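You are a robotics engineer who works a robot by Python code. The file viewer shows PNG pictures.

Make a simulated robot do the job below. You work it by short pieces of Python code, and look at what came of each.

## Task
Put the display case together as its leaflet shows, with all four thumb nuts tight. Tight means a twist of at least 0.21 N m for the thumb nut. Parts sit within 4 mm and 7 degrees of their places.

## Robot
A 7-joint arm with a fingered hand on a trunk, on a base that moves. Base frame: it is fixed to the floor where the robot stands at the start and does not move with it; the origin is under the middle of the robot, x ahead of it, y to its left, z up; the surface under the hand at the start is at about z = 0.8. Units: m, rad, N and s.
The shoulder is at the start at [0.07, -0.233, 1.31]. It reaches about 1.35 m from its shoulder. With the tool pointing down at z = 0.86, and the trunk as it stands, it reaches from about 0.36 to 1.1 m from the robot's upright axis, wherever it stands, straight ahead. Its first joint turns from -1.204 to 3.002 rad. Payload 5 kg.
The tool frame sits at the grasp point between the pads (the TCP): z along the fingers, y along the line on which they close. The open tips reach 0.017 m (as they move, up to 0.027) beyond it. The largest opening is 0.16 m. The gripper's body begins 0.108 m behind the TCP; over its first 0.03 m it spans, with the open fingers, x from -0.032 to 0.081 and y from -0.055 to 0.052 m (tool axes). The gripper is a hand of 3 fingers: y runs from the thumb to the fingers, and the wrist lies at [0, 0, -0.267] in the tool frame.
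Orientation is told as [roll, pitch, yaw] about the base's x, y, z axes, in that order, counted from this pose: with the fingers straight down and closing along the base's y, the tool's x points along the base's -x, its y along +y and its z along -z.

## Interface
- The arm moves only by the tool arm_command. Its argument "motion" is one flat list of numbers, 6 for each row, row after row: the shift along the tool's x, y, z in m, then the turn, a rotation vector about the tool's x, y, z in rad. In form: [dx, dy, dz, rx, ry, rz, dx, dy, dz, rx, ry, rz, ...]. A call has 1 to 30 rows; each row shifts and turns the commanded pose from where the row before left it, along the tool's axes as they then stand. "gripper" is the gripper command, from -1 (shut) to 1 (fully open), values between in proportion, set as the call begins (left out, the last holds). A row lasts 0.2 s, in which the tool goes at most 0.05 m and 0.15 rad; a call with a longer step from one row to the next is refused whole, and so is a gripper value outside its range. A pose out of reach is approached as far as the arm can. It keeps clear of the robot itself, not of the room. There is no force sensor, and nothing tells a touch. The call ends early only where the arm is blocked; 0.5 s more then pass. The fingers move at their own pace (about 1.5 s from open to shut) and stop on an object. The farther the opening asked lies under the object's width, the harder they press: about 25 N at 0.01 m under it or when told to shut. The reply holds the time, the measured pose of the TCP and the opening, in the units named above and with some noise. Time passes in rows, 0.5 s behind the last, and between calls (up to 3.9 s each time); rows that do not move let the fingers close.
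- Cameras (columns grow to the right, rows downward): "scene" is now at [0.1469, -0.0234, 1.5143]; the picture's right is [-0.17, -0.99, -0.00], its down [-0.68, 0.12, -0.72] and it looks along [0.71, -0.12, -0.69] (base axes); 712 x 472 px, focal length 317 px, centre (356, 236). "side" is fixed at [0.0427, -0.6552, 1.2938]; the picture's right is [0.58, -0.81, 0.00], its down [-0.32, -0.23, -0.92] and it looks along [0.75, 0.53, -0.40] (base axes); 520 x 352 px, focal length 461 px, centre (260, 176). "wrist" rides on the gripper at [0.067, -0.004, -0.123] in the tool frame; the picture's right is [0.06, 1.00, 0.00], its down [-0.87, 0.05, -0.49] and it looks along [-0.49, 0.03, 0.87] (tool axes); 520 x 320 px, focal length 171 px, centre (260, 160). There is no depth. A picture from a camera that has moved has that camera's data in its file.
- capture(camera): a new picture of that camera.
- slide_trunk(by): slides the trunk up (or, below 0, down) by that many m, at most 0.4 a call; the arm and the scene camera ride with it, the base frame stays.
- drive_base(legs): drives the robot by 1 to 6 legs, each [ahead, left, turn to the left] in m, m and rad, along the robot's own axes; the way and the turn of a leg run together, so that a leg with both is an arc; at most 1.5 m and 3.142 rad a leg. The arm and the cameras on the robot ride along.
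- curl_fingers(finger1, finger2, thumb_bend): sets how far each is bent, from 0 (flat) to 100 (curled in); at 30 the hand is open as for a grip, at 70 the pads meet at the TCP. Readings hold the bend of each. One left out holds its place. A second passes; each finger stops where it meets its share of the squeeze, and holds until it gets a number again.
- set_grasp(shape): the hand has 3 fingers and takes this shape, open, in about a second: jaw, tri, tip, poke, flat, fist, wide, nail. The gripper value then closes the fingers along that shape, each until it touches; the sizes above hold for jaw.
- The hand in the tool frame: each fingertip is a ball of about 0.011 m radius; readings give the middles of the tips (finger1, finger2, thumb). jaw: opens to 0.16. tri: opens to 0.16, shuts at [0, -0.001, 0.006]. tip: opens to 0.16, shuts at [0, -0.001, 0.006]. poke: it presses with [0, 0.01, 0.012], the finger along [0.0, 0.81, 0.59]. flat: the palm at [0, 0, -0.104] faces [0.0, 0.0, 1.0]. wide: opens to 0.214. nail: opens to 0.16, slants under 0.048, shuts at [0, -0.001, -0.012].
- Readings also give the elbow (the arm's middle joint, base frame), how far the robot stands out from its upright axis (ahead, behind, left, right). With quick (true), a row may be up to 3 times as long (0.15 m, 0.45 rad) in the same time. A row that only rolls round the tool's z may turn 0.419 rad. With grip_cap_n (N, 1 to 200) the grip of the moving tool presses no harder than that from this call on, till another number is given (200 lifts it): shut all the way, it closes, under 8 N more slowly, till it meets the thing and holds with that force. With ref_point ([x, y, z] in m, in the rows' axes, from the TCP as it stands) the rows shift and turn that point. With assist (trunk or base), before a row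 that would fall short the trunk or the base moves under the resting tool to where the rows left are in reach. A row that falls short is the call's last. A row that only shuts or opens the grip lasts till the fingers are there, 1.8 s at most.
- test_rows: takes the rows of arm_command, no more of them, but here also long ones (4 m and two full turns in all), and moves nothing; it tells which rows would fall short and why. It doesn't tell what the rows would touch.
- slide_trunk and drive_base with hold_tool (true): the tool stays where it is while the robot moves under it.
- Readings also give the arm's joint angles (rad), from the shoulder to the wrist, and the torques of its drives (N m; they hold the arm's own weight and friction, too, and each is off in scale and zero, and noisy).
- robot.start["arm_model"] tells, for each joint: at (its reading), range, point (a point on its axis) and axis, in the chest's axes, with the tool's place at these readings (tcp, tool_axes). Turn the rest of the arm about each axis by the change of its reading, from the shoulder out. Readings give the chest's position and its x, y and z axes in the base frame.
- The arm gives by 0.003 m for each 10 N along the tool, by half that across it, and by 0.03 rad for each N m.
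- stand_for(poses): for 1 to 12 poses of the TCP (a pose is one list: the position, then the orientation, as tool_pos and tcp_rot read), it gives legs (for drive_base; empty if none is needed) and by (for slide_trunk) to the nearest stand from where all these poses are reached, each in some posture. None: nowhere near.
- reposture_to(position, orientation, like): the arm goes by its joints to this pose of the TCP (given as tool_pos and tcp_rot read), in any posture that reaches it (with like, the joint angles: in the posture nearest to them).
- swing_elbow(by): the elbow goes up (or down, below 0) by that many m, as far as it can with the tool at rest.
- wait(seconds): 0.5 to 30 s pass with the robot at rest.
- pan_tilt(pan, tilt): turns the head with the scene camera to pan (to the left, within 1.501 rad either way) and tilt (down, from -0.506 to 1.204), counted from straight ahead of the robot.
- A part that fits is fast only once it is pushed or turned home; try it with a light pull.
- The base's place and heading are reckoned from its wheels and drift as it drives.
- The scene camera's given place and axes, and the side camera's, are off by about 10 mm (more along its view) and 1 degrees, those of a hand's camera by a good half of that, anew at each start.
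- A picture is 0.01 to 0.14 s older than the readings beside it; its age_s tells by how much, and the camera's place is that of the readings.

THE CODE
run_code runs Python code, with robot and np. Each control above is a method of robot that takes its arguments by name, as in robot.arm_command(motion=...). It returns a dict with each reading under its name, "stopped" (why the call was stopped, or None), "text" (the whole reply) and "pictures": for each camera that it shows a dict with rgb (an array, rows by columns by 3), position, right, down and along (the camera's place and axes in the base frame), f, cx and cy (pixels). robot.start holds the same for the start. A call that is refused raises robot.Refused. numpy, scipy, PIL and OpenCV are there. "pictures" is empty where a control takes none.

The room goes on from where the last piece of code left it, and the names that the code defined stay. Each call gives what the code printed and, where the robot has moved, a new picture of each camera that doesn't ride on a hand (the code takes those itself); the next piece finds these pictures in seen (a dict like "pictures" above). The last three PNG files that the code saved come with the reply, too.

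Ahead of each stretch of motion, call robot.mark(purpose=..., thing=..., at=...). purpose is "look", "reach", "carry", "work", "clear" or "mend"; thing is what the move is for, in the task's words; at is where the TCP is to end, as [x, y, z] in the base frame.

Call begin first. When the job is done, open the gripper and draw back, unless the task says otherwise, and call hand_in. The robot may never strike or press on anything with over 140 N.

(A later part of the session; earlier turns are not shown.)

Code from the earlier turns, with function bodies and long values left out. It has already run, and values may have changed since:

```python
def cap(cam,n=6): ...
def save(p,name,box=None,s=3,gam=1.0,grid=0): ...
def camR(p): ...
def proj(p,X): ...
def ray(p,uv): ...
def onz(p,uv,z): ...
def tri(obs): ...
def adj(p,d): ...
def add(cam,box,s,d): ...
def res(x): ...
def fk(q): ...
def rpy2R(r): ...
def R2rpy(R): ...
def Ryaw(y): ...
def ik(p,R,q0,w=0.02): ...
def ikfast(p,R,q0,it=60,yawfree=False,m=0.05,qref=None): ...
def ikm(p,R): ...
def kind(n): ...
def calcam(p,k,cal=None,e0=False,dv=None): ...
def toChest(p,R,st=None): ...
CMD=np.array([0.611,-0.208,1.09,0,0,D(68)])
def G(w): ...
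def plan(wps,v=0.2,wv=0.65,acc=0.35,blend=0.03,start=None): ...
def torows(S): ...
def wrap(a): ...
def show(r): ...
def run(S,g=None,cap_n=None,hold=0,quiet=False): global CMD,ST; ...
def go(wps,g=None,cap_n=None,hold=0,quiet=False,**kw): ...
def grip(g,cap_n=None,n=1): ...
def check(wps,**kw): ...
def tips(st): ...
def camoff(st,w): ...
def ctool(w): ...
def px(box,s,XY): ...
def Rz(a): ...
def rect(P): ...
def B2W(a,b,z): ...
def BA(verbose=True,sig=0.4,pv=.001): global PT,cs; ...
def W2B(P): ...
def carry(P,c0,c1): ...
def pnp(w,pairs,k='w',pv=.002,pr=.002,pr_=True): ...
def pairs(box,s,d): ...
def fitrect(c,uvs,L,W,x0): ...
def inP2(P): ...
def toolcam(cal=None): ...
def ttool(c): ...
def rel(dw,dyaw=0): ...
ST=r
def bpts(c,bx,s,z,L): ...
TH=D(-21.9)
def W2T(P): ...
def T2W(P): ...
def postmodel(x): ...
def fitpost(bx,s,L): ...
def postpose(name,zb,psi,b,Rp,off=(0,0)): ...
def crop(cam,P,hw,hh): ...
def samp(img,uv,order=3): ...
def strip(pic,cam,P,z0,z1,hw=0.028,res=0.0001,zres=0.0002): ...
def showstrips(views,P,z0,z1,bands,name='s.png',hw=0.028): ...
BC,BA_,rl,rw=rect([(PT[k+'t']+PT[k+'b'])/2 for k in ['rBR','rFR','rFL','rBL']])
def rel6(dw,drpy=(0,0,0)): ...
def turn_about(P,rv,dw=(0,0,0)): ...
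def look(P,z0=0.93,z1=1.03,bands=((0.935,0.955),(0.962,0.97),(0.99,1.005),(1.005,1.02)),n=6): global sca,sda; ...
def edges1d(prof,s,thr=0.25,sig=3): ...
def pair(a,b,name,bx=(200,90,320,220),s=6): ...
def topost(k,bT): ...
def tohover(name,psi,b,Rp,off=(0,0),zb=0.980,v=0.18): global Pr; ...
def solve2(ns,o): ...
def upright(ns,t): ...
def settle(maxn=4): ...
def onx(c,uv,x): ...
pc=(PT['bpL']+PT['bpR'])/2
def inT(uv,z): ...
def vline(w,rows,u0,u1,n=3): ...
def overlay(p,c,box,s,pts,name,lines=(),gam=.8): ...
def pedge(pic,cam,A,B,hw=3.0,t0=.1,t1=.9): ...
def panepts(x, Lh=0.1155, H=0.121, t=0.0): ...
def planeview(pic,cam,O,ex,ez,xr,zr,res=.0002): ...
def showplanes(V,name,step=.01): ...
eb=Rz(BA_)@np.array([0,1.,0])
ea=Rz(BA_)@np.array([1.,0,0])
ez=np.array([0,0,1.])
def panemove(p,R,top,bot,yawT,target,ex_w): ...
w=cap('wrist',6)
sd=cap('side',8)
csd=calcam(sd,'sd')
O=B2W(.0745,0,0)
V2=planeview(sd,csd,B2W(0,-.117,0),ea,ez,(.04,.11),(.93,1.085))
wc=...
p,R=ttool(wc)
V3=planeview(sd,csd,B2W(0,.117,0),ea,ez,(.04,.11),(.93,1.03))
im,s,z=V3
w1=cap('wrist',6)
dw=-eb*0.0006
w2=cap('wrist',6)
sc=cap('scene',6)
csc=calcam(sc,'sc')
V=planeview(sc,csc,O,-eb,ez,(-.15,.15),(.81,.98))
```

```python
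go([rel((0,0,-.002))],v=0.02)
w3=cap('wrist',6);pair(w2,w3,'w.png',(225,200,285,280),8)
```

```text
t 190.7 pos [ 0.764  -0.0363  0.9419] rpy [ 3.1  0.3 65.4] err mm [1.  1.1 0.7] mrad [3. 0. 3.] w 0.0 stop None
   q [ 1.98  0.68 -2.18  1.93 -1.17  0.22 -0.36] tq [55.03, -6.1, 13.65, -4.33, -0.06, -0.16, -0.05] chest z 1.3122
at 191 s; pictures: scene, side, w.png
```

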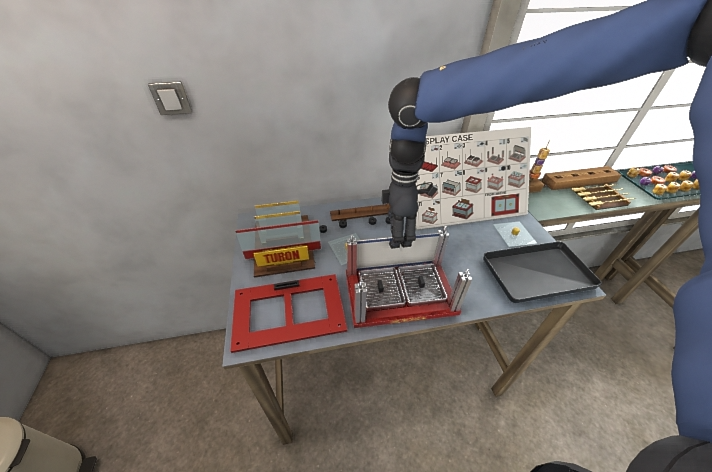

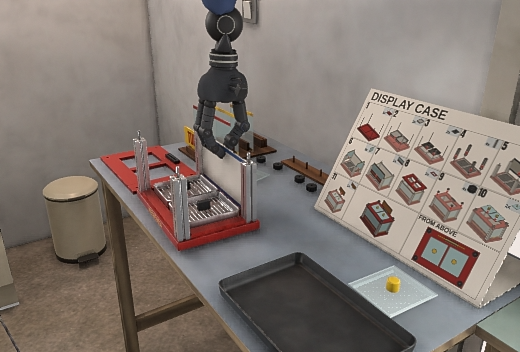

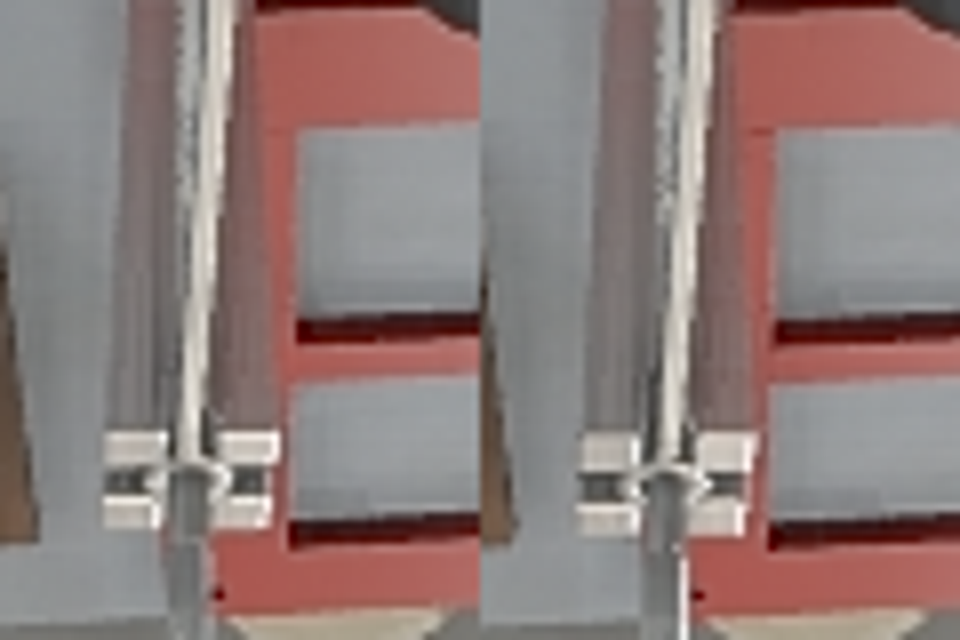

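```python
robot.mark(purpose='clear',thing='back pane',at=[float(CMD[0]),float(CMD[1]),1.0])
run(np.array([CMD]),g=G(0.018),hold=3,quiet=True);print(ST['gripper_width'])
YR=TH+np.pi/2;RR=rpy2R([0,0,YR]);H0=np.array([pc[0],pc[1],0])
S2=H0+RR@np.array([-.002,.0516,0]);S1=H0+RR@np.array([-.0025,.103,0])
wps=[rel((0,0,1.015-CMD[2])),np.r_[S2[:2],1.005,0,0,YR],np.r_[S2[:2],0.945,0,0,YR],np.r_[S2[:2],0.921,0,0,YR]]
check(wps,blend=[0.025,0.04,0.005,0],v=[.15,.22,.15,.06])
robot.mark(purpose='reach',thing='side pane',at=[float(S2[0]),float(S2[1]),0.921])
go(wps,blend=[0.025,0.04,0.005,0],v=[.15,.22,.15,.06])
w=cap('wrist',6);save(w,'w.png',(200,0,360,260),4,.8,10)
```

```text
0.0185
17 rows; every row is in reach
t 196.0 pos [1.1015 0.1657 0.9209] rpy [ 0.1  0.  68. ] err mm [-0.5  0.5 -0.1] mrad [ 1.  0. -2.] w 0.0186 stop None
   q [ 1.79 -0.01 -2.16  1.06 -1.15  0.47 -0.49] tq [70.93, 3.79, 10.51, -7.63, 0.01, -0.2, 0.04] chest z 1.312
at 196 s; pictures: scene, side, w.png
```

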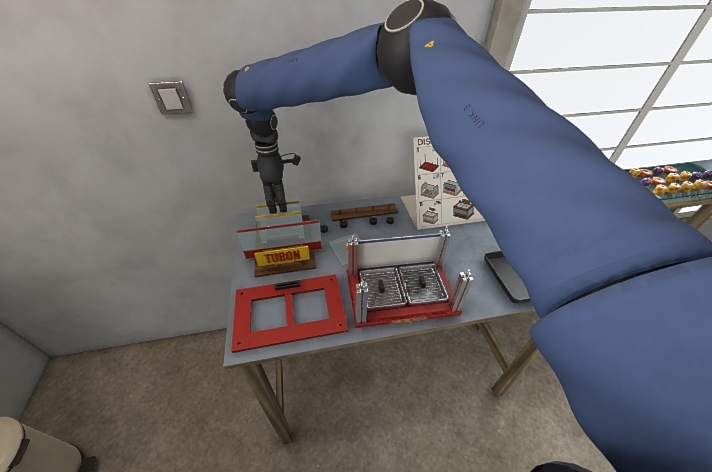

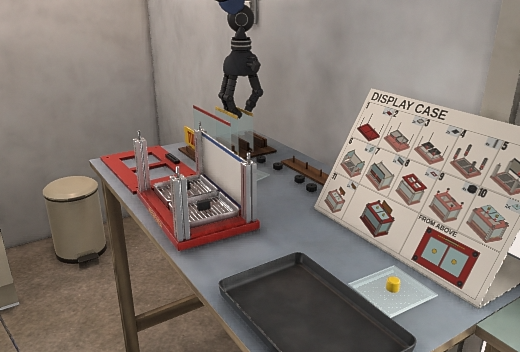

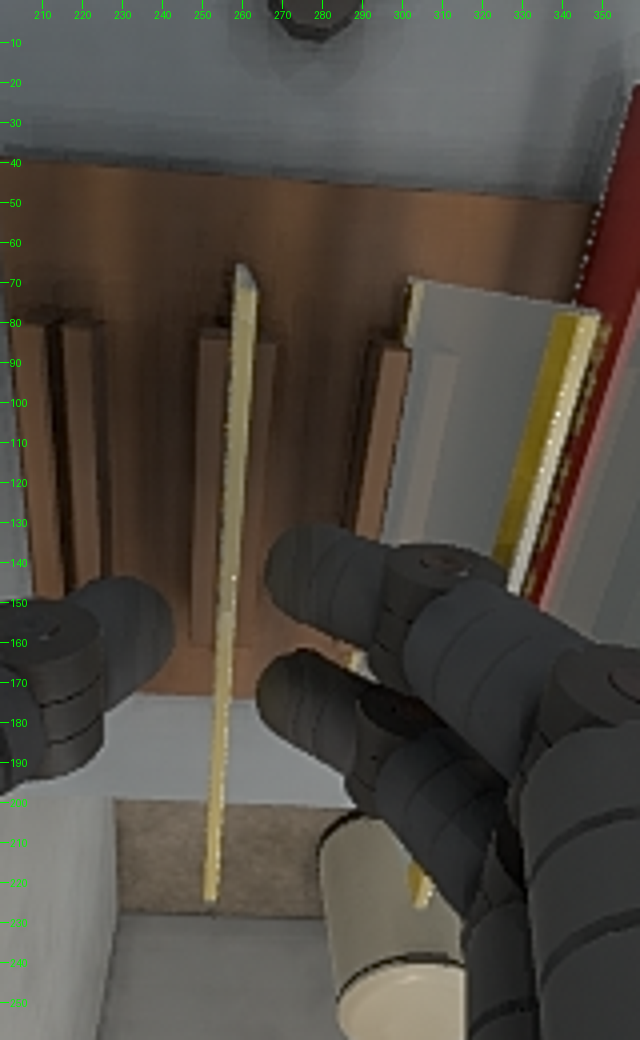

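```python
vline(w,[75,100,130,185,215],245,270)
for z_ in(-.006,-.0075): print(inT((260.8,72),z_),inT((252,224.6),z_),'bot',inT((259.8,65.2),z_+.12),'s1',inT((346,76.8),z_))
w0=w
run(np.array([CMD]),g=-1,hold=3);settle()
w=cap('wrist',6);pair(w0,w,'w.png',(225,50,290,235),6)
```

```text
75.5 258.7(+5) 262.8(+3) 264.1(-9)
100.5 249.2(+2) 255.7(-2) 257.1(+6) 262.4(-5)
130.5 248.8(+2) 254.1(-2) 256.0(+5) 260.2(-4)
185.5 253.6(+1) 255.9(+3) 257.1(-4) 258.2(+1)
215.5 251.6(+4) 253.9(+4) 255.1(-9)
[ 0.065   0.0002 -0.006 ] [-0.068   0.0004 -0.006 ] bot [0.0664 0.     0.114 ] s1 [ 0.0656  0.0513 -0.006 ]
[ 0.065   0.0002 -0.0075] [-0.0661  0.0004 -0.0075] bot [0.0664 0.     0.1125] s1 [ 0.0657  0.0506 -0.0075]
t 197.6 pos [1.1016 0.1661 0.9208] rpy [ 0.2  0.  68. ] err mm [-0.4  0.9 -0.2] mrad [ 3.  0. -2.] w 0.0012 stop None
   q [ 1.79 -0.01 -2.16  1.06 -1.15  0.48 -0.49] tq [72.24, 3.4, 9.51, -7.8, 0.04, -0.26, -0.07] chest z 1.312
198.1 0.001 [[0.0149, 0.0075, 0.0055], [-0.0147, 0.0087, 0.0055], [0.0, -0.0119, 0.0038]]
at 198 s; pictures: scene, side, w.png
```

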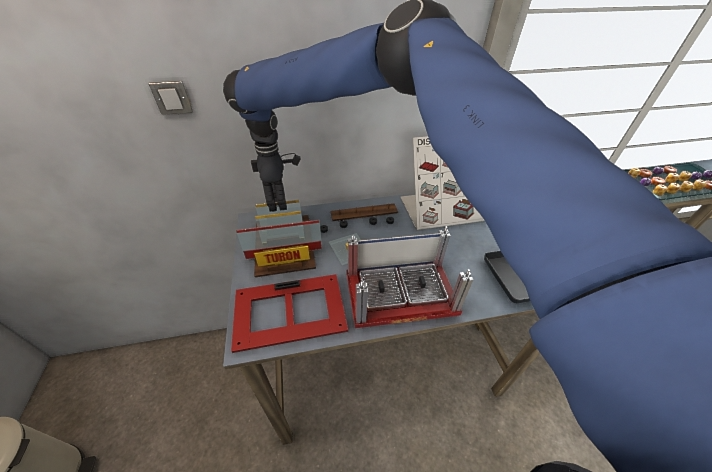

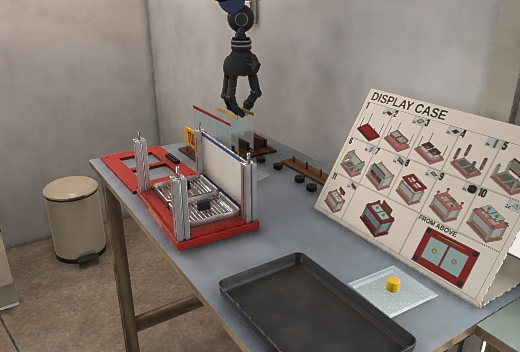

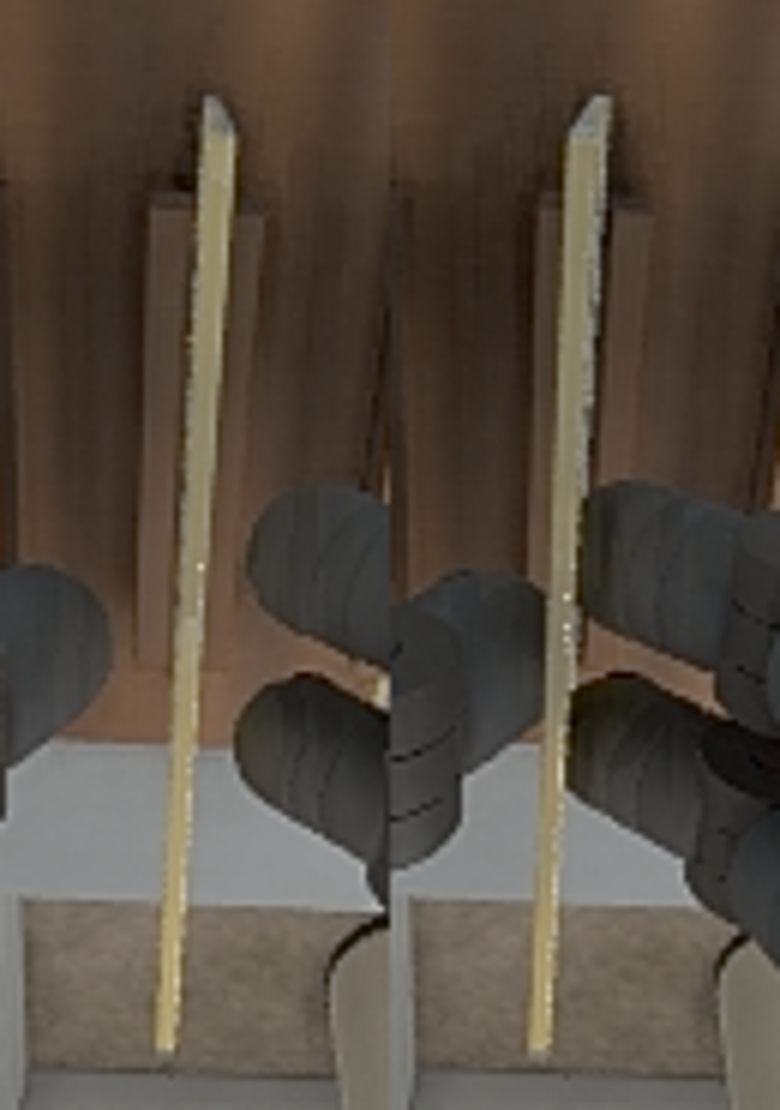

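```python
T=B2W(0.0745-0.0745-.0005,-.1243+.001,1.094)
wps=[rel((0,0,0.04)),rel((0,0,1.108-CMD[2])),np.r_[T[:2]+[.02,.017],1.108,.05,0,BA_+.05],np.r_[T,.05,0,BA_]]
kw=dict(v=[0.08,0.18,0.22,.1],blend=[0.01,0.04,0.01,0]);check(wps,**kw)
robot.mark(purpose='carry',thing='side pane',at=[float(T[0]),float(T[1]),0.942])
go(wps,**kw)
w=cap('wrist',6);save(w,'w.png',(225,40,290,110),12,.8,5);save(w,'w2.png',(225,130,290,235),10,.8,5)
```

```text
23 rows; every row is in reach
t 203.3 pos [ 0.6435 -0.1181  1.0957] rpy [  2.6   0.1 -25. ] err mm [1.1 0.3 1.7] mrad [-4.  2.  5.] w 0.0009 stop None
   q [ 2.28  1.   -2.18  2.12 -1.35  0.34  1.08] tq [40.54, -17.89, 12.44, -5.58, 0.05, 0.03, -0.11] chest z 1.3125
at 203 s; pictures: scene, side, w.png, w2.png
```

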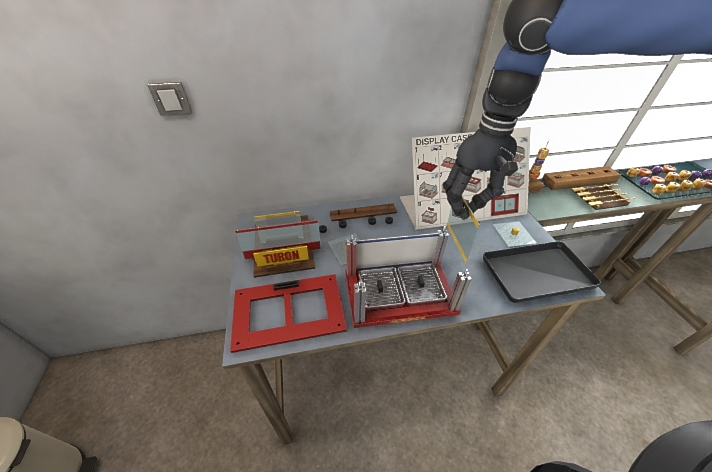

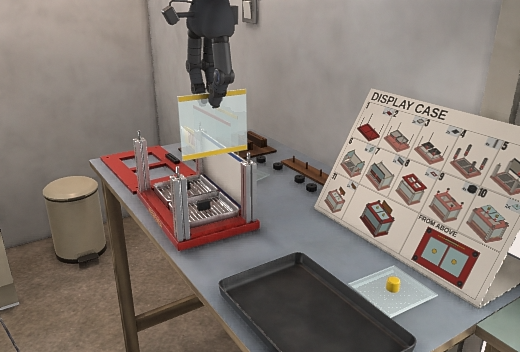

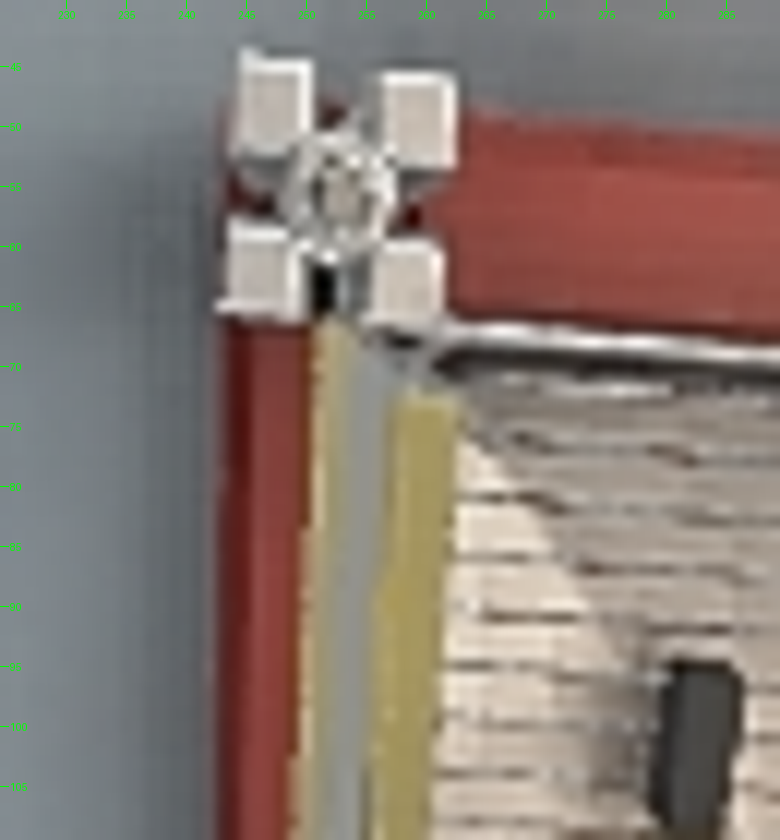

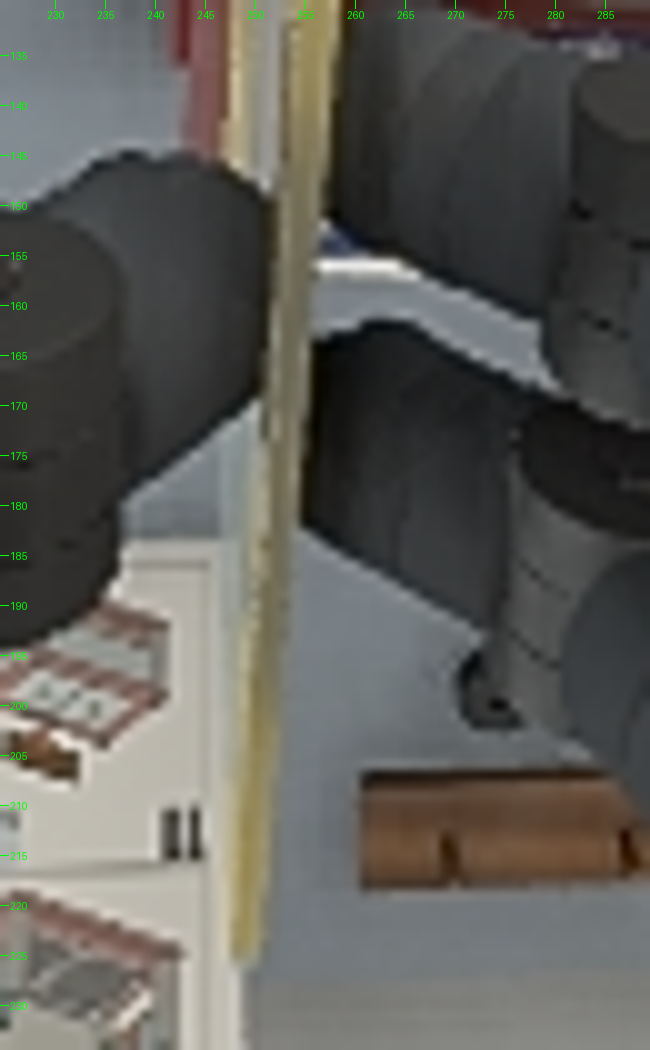

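```python
vline(w,[69,75,85,100,120,140,215],240,268)
zt=-.007;zb=zt+.12
def postpts(a,b): return lambda i,j:B2W(a*.0745+i*.012,b*.1243+j*.012,.9505)
f=postpts(-1,-1)
wc=pnp(w,[(f(-1,-1),(244.6,44.2)),(f(-1,1),(262.7,45.6)),(f(1,1),(261.4,66.8)),(f(1,-1),(243.0,66.2)),(B2W(-.0745,-.1243,.9725),(253,55.6))])
p,R=ttool(wc);print(W2B(p),np.degrees(R2rpy(R)),'cmd',W2B(CMD[:3]))
print('top',inT((260.2,72.5),zt),inT((249,225.3),zt))
print('bot outer',inT((250.9,66),zb),inT((249.7,95),zb),inT((247.1,143),zb))
sc=cap('scene',8);sd=cap('side',8);csc=calcam(sc,'sc');csd=calcam(sd,'sd')
V=planeview(sd,csd,B2W(0,-.1243,0),ea,ez,(-.1,.1),(.93,1.11));showplanes([V],'a.png')
V2=planeview(sc,csc,B2W(0,-.1243,0),-ea,ez,(-.1,.1),(.93,1.11));showplanes([V2],'b.png')
```

```text
69.5 243.7(-3) 246.0(+2) 251.1(+6) 257.3(-3) 259.6(+2) 261.2(-2)
75.5 243.6(-3) 245.9(+3) 251.0(+8)
85.5 243.1(-4) 245.9(+3) 250.2(+5) 262.9(+7) 264.3(-2)
100.5 243.1(-3) 249.9(+10) 251.2(-5) 262.0(+6) 265.0(-3)
120.5 243.1(-4) 244.9(+3) 248.9(+9) 250.2(-4) 259.9(+5) 261.1(-4) 262.6(+3)
140.5 247.9(+9) 249.2(-4) 252.9(-6) 254.1(+4) 256.8(+3) 258.1(-9)
215.5 241.2(-8) 242.8(+7) 244.0(-7) 245.3(+8) 248.8(-3) 252.0(-2)
pnp shift mm [ 0.5  0.6 -0.3] mrad [-0.1  0.1  0.1] rms 0.34
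[ 0.0018 -0.1211  1.0941] [  2.6344   0.1678 -25.1574] cmd [-0.0005 -0.1233  1.094 ]
top [ 0.0647 -0.0001 -0.007 ] [-0.0679 -0.0025 -0.007 ]
bot outer [ 0.0649 -0.0105  0.113 ] [ 0.0322 -0.0108  0.113 ] [-0.0354 -0.0124  0.113 ]
at 203 s; pictures: a.png, b.png
```

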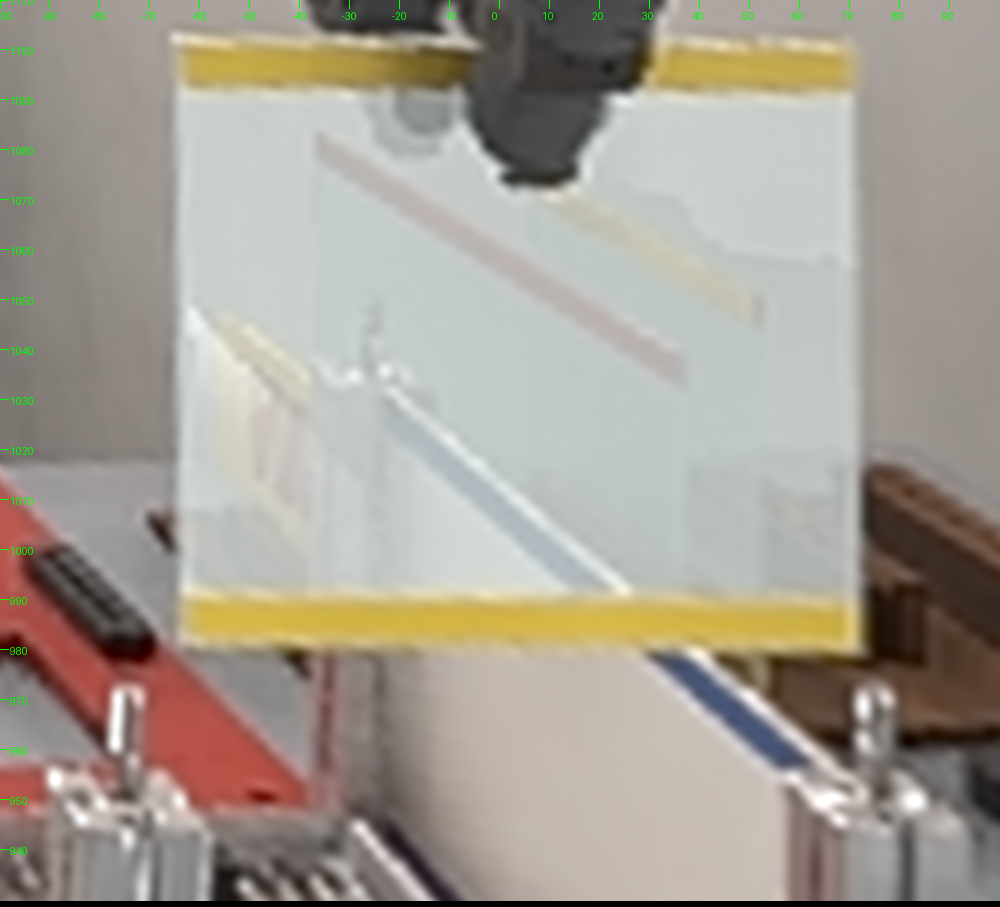

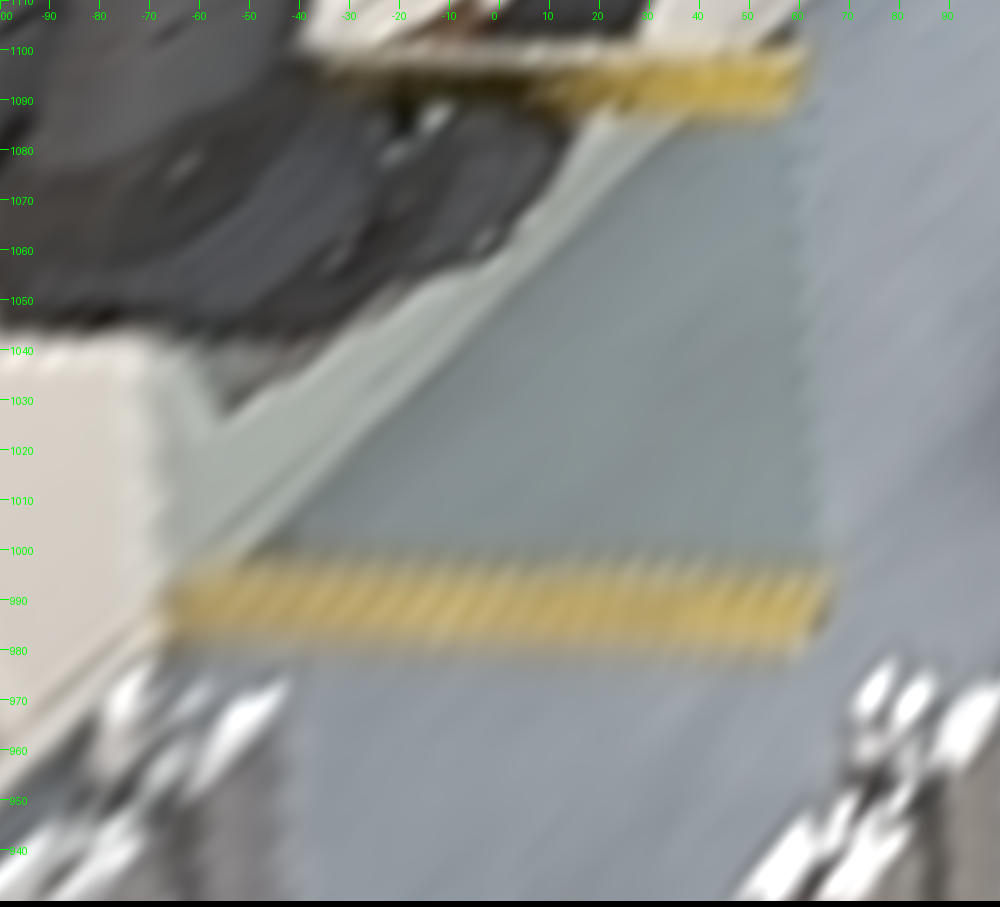

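```python
T=panemove(p,R,(-.0018,-.0013,-.007),(-.0018,-.0100,.113),.0185,B2W(0,-.1243,.956),-ea)
print(T,np.degrees(T[3:]))
T1=T.copy();T1[2]+=0.02
go([T1,T],v=[0.05,0.05],blend=0.004)
def sideview(b,z0=.93,z1=1.0):
    global sc,sd,csc,csd,w
    w=cap('wrist',6);save(w,'w.png',(225,40,290,110),11,.8,5);save(w,'w2.png',(225,140,290,235),8,.8,5)
    sc=cap('scene',6);sd=cap('side',8);csc=calcam(sc,'sc');csd=calcam(sd,'sd')
    V=planeview(sd,csd,B2W(0,b,0),ea,ez,(-.1,.1),(z0,z1));V2=planeview(sc,csc,B2W(0,b,0),-ea,ez,(-.1,.1),(z0,z1));showplanes([V,V2],'a.png')
    im,s,z=V
    for za,zb_ in((.98,.995),(.958,.964),(.964,.971),(.93,.94)):
        m=im[(z>za)&(z<zb_)].mean(0);print(za,edges1d(m[:250],s[:250]),'|',edges1d(m[-250:],s[-250:]))
sideview(-.1243)
```

```text
bottom now [ 0.0033 -0.1259  0.9808] rv [ 0.0228 -0.0137  0.0153] shift [-0.0023  0.0029 -0.0248]
[ 0.6385 -0.1181  1.0693  0.0764 -0.0028 -0.427 ] [  4.3776  -0.1629 -24.4665]
t 205.2 pos [ 0.6403 -0.1174  1.0693] rpy [  4.5  -0.1 -24.3] err mm [ 1.8  0.7 -0. ] mrad [3. 2. 3.] w 0.0009 stop None
   q [ 2.25  1.02 -2.18  2.13 -1.32  0.31  1.06] tq [40.21, -17.75, 12.84, -5.15, 0.2, -0.03, -0.03] chest z 1.3125
0.98 -68.4(+14) | 67.2(-19)
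0.958 -81.0(-7) -78.2(+22) -75.8(-18) -71.8(-6) -68.6(+10) | 64.0(+7) 67.0(-18) 71.0(+18) 74.0(-10) 78.6(-9)
0.964 -78.0(+29) -75.4(-28) -73.2(+8) -71.2(-8) -68.2(+13) | 67.0(-19) 71.0(+23) 74.0(-16) 76.2(+7) 78.8(-12)
0.93 -90.2(+8) -87.8(-6) -85.6(+7) -72.4(+9) -70.0(-15) -67.8(+8) -60.6(+7) -57.8(-18) -52.4(+10) | 57.2(-10) 61.8(-6) 64.4(+7) 69.2(+5) 79.8(-10) 83.0(+11) 94.2(-3)
at 205 s; pictures: scene, side, w.png, w2.png, a.png
```

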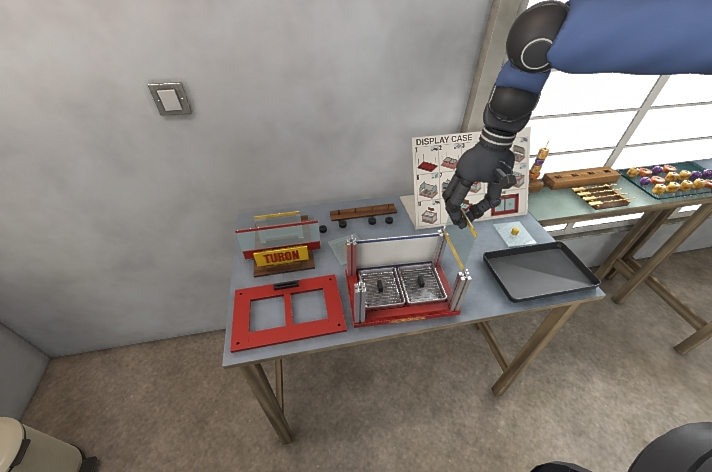

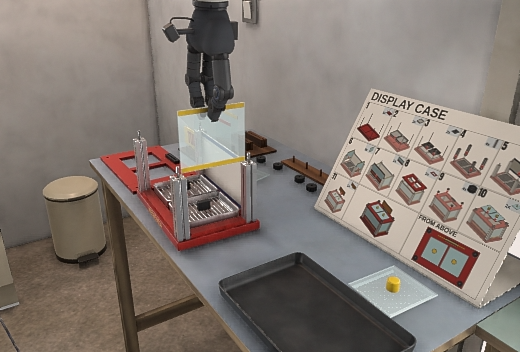

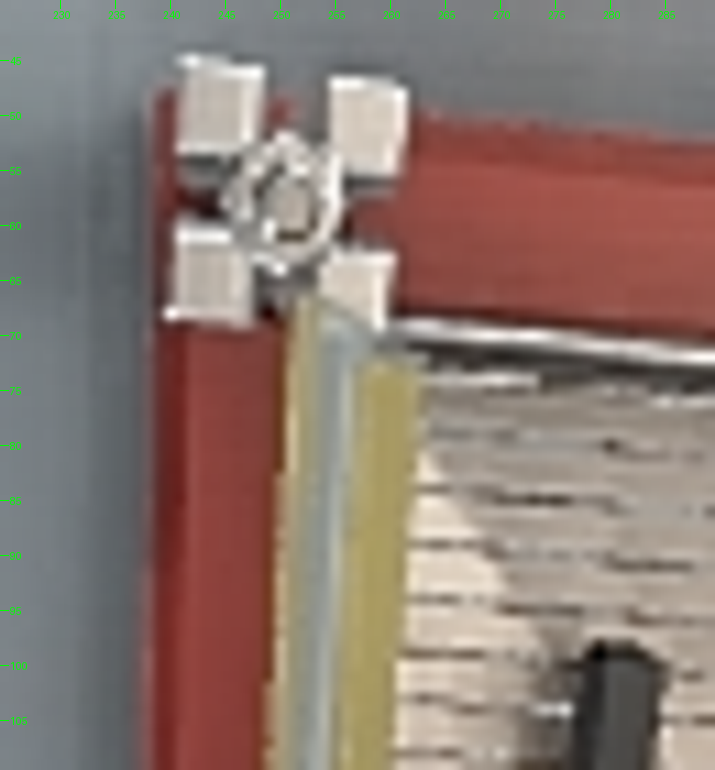

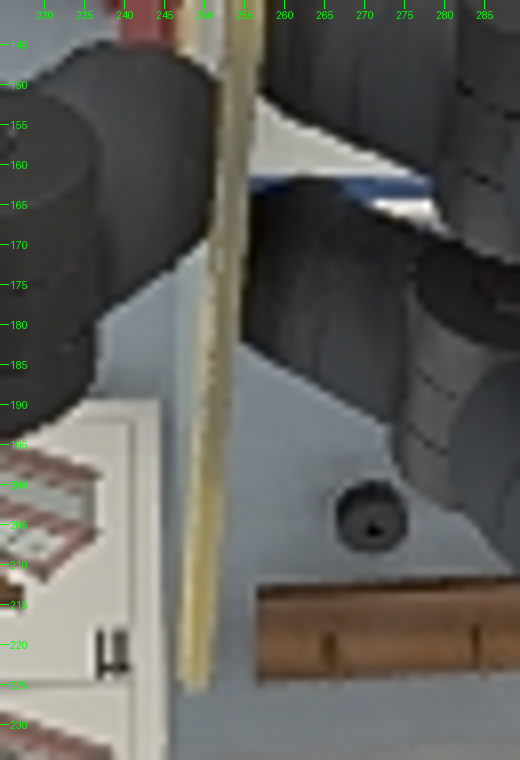

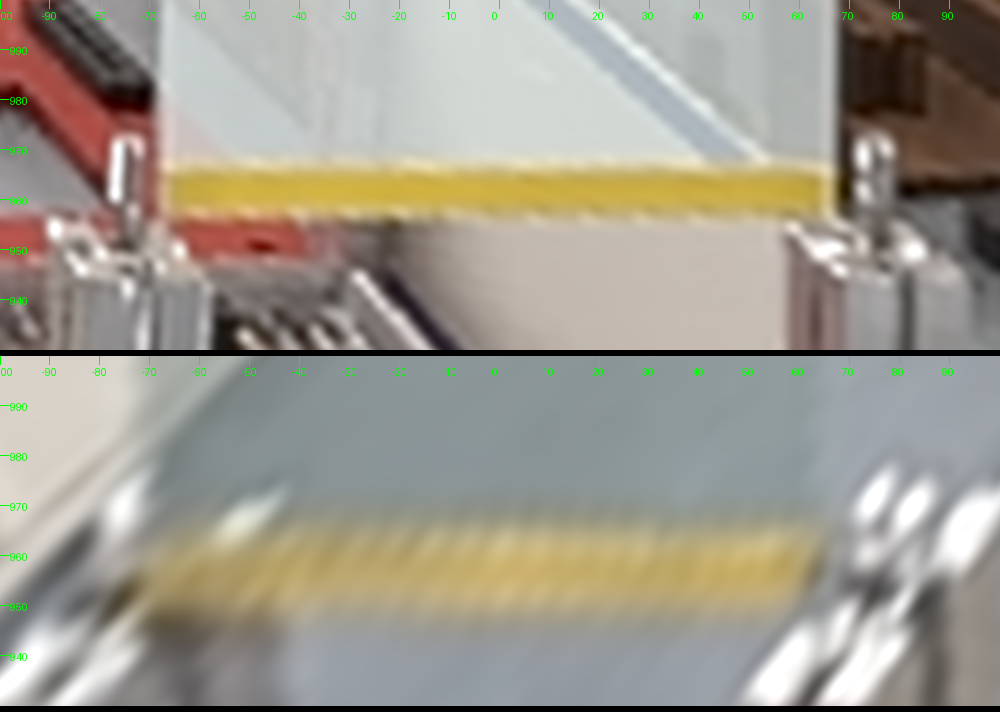

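```python
wc=pnp(w,[(f(-1,-1),(241.2,44.6)),(f(-1,1),(261.8,47.3)),(f(1,1),(259.8,69.8)),(f(1,-1),(239.8,68.8)),(B2W(-.0745,-.1243,.9725),(251,58.3))])
p,R=ttool(wc);print(W2B(p),np.degrees(R2rpy(R)),'cmd',W2B(CMD[:3]),'read',W2B(ST['tool_pos']))
for x_ in(.065,-.068): print(W2B(p+R@np.array([x_,-.0100+.0185*x_,.113])),W2B(p+R@np.array([x_,-.0013+.0185*x_,-.007])))
im,s,z=planeview(sd,csd,B2W(0,-.1243,0),ea,ez,(-.1,.1),(.93,1.1))
for sa,sb in((-.062,-.045),(.04,.055)):
    m=im[:,(s>sa)&(s<sb)].mean(1);print(sa,edges1d(m[::-1],z[::-1]))
for za,zb_ in((1.068,1.075),(1.04,1.06),(.98,.995)):
    m=im[(z>za)&(z<zb_)].mean(0);print(za,edges1d(m[:250],s[:250]),'|',edges1d(m[-250:],s[-250:]))
im,s,z=planeview(sc,csc,B2W(0,-.1243,0),-ea,ez,(-.1,.1),(.93,1.1))
for sa,sb in((-.04,-.02),(.03,.055)):
    m=im[:,(s>sa)&(s<sb)].mean(1);print(sa,edges1d(m[::-1],z[::-1]))
```

```text
pnp shift mm [ 0.6  2.1 -0.2] mrad [-0.1  0.3 -0.1] rms 0.36
[-0.0015 -0.1208  1.0693] [  4.4019   0.0106 -24.3433] cmd [-0.0042 -0.1247  1.0693] read [-0.0029 -0.1233  1.0693]
[-0.0665 -0.122   0.956 ] [-0.0665 -0.1226  1.0763]
[ 0.0665 -0.1222  0.9557] [ 0.0665 -0.1227  1.0761]
-0.062 933.8(-3) 936.8(+3) 949.2(-8) 951.8(+4) 956.2(+10) 959.2(-4) 966.0(+8) 1066.8(-10) 1075.2(+7) 1077.6(-6)
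0.04 956.8(-6) 965.8(+7) 1066.6(-8) 1075.0(+7) 1077.6(-5) 1087.2(-2)
1.068 -68.2(+8) -65.8(-7) | 65.6(+6) 68.4(-5)
1.04 -67.8(+11) | 67.2(-5)
0.98 -68.4(+14) | 67.2(-19)
-0.04 949.8(+1) 966.0(-1) 1015.8(-3) 1023.0(-2) 1034.6(+1) 1071.2(+3) 1077.6(+3) 1082.4(-2) 1088.6(-3)
0.03 931.0(+1) 937.6(-2) 949.8(+2) 960.0(+1) 964.6(-2) 1062.4(+2) 1073.0(+4) 1077.4(-5) 1098.0(-1)
at 205 s; pictures: none, as the robot has not moved
```

```python
go([rel(-eb*0.002+[0,0,-.003])],v=0.02)
sideview(-.1243)
```

```text
t 206.1 pos [ 0.6403 -0.1183  1.0667] rpy [  4.5  -0.1 -24.3] err mm [2.6 1.6 0.4] mrad [3. 2. 3.] w 0.0009 stop None
   q [ 2.26  1.02 -2.2   2.12 -1.31  0.31  1.06] tq [40.31, -17.62, 13.42, -4.83, 0.13, -0.1, -0.08] chest z 1.3105
0.98 -76.0(+3) -66.6(+11) | 69.4(-17)
0.958 -81.0(-7) -78.2(+22) -75.8(-18) -67.0(+7) | 66.0(+4) 68.8(-16) 71.6(+16) 74.2(-9) 78.6(-9)
0.964 -78.0(+29) -75.4(-29) -73.2(+9) -71.0(-8) -66.4(+13) | 68.8(-18) 71.4(+21) 74.0(-16) 76.2(+7) 78.8(-11)
0.93 -90.2(+8) -87.8(-7) -85.6(+6) -72.4(+9) -70.0(-15) -67.8(+8) -60.6(+7) -57.8(-18) -52.4(+10) | 57.2(-10) 61.8(-6) 64.4(+7) 69.2(+5) 79.8(-10) 83.0(+11) 94.2(-3)
at 206 s; pictures: scene, side, w.png, w2.png, a.png
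```

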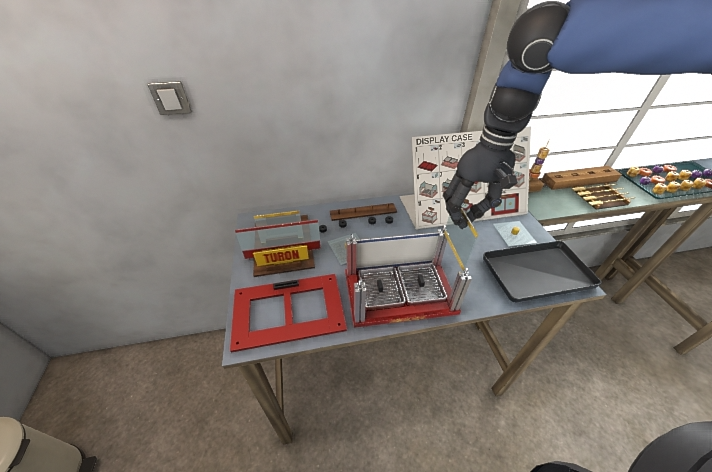

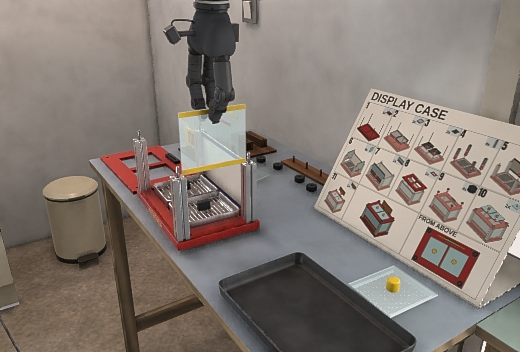

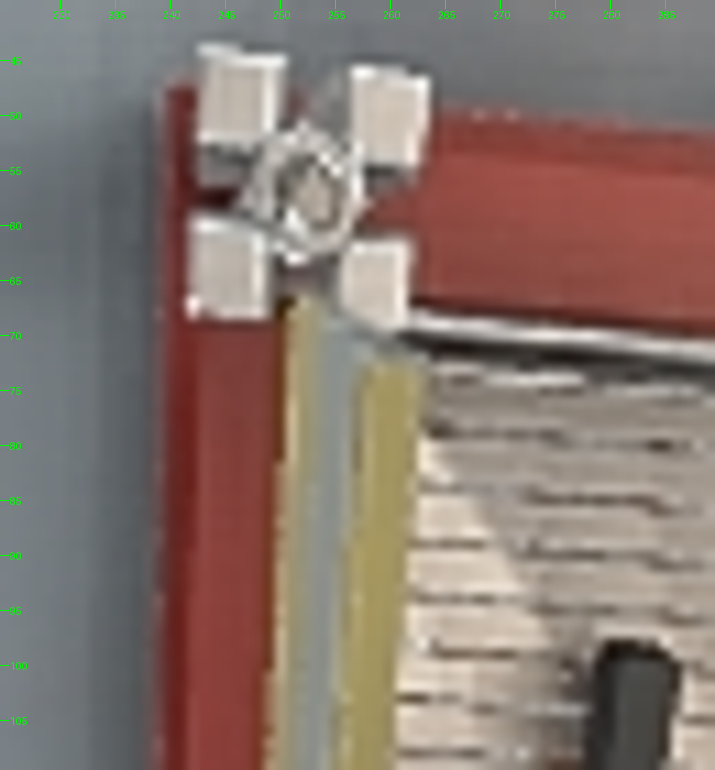

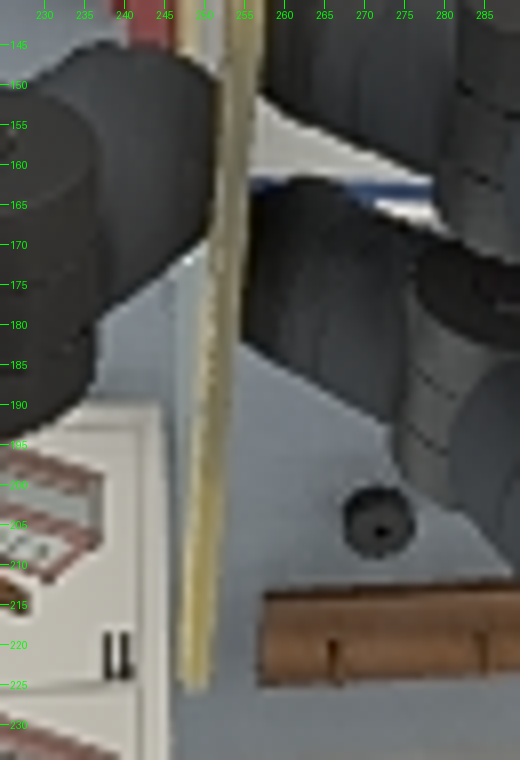

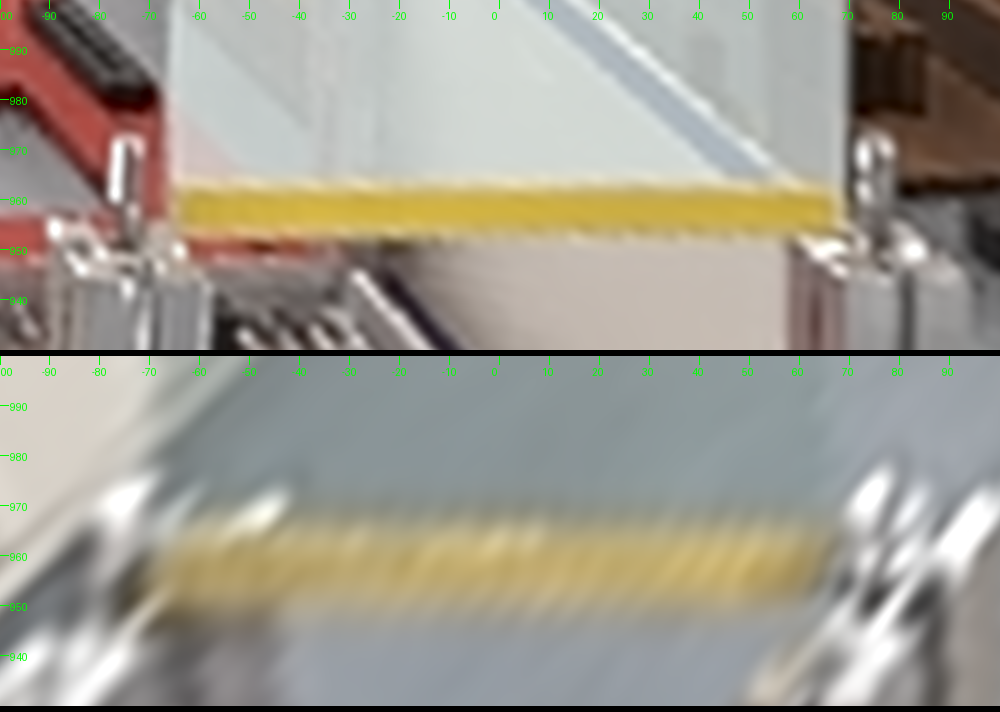

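```python
w0=w
dw=-ea*0.001
go([rel(dw+[0,0,-.0005]),rel(dw+[0,0,-.011])],v=0.015,blend=0.0005)
sideview(-.1243)
```

```text
t 207.1 pos [ 0.637  -0.1197  1.054 ] rpy [  4.5  -0.1 -24.3] err mm [ 0.2 -0.2 -1.3] mrad [3. 2. 3.] w 0.0009 stop None
   q [ 2.24  1.03 -2.2   2.13 -1.3   0.29  1.06] tq [39.9, -16.78, 12.82, -4.58, 0.29, -0.18, -0.11] chest z 1.3107
0.98 -68.4(+13) | 67.4(-16)
0.958 -81.0(-7) -78.2(+22) -75.8(-18) -71.6(-6) -68.2(+15) | 67.6(-14) 71.4(+18) 74.2(-10) 78.6(-9)
0.964 -78.0(+29) -75.4(-29) -73.2(+8) -71.2(-8) -68.0(+15) | 67.4(-16) 71.2(+23) 74.0(-16) 76.2(+7) 78.6(-12)
0.93 -90.4(+8) -87.8(-7) -85.6(+6) -72.4(+9) -70.0(-15) -67.8(+8) -60.6(+6) -57.8(-17) -52.4(+8) | 57.2(-12) 61.8(-11) 64.4(+9) 69.2(+5) 80.2(-11) 83.8(+7) 94.4(-4)
at 207 s; pictures: scene, side, w.png, w2.png, a.png
```

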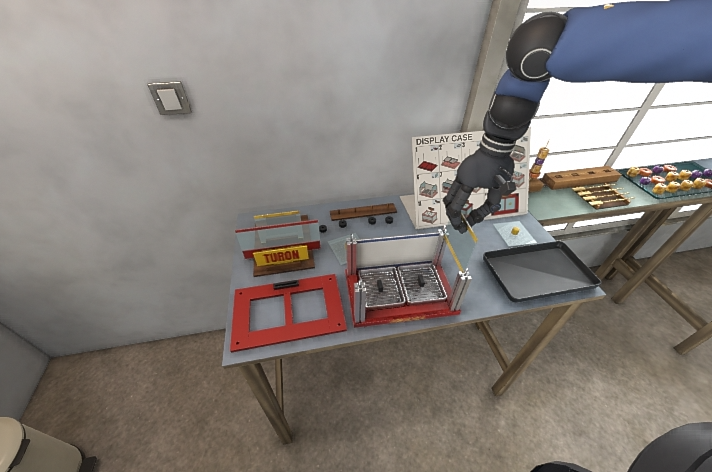

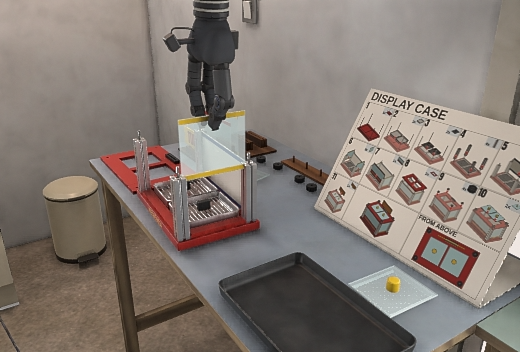

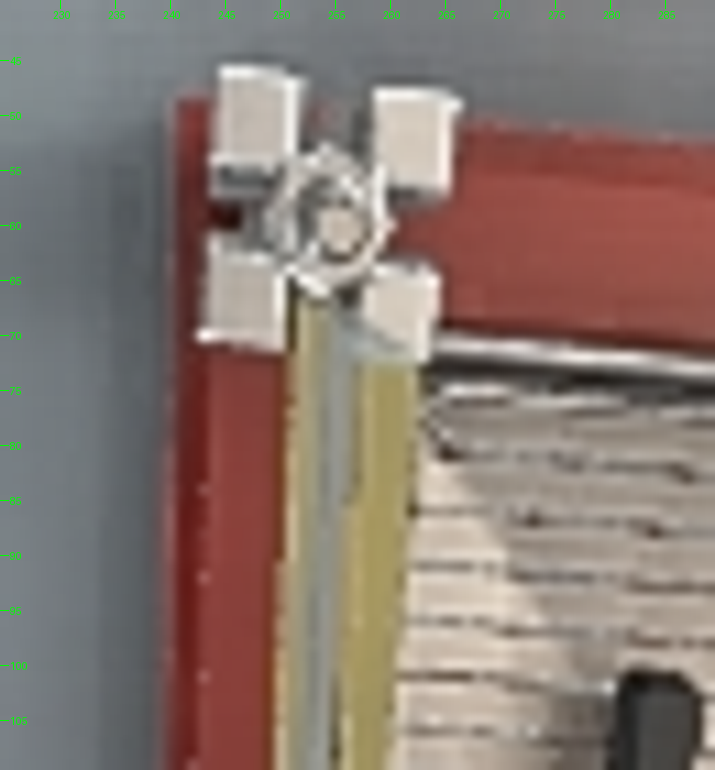

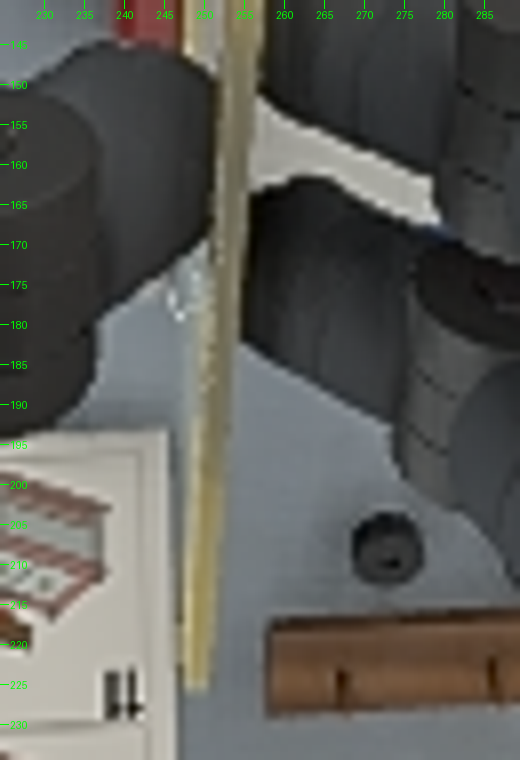

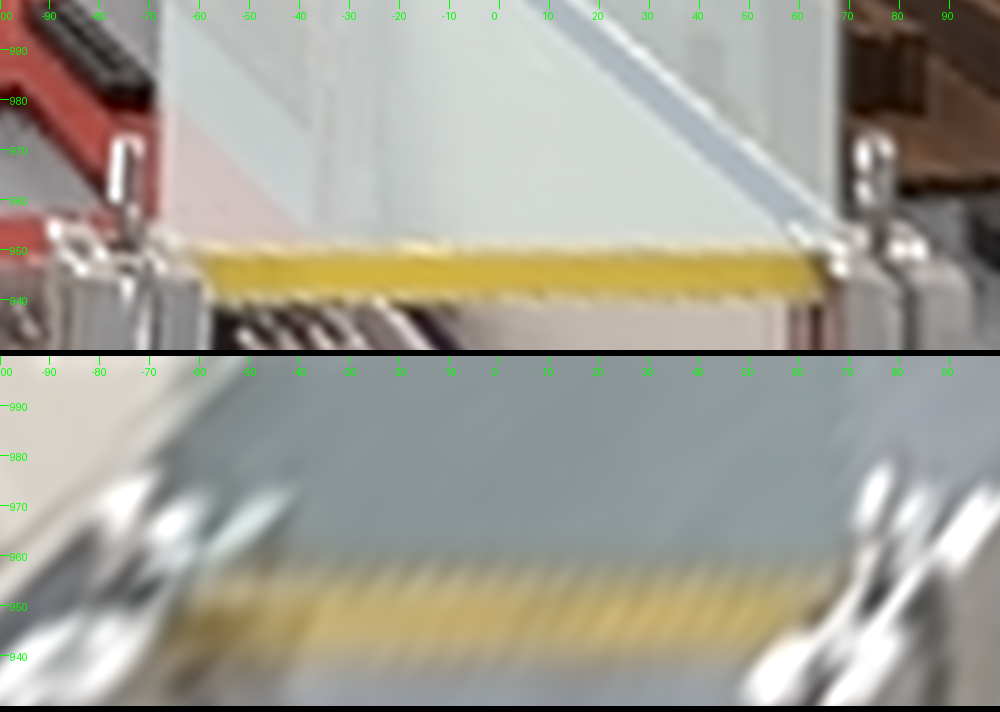

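```python
dw=ea*0.0008+eb*0.001
go([rel(dw+[0,0,-.02]),rel(dw+[0,0,-.10]),rel(dw+[0,0,0.9418-CMD[2]])],v=[0.06,0.07,0.02],blend=0.002)
w=cap('wrist',6);save(w,'w.png',(225,40,300,260),4,.8,10)
sd=cap('side',6);V=planeview(sd,csd,B2W(0,-.1243,0),ea,ez,(-.1,.1),(.81,.98));showplanes([V],'a.png')
```

```text
t 210.0 pos [ 0.64   -0.1194  0.9409] rpy [  4.5  -0.1 -24.3] err mm [ 2.1 -0.5 -0.9] mrad [3. 2. 3.] w 0.0009 stop None
   q [ 2.04  1.03 -2.2   2.11 -1.19  0.12  1.04] tq [41.26, -12.81, 12.57, -1.74, 0.26, -0.28, 0.04] chest z 1.3124
at 210 s; pictures: scene, side, w.png, a.png
```

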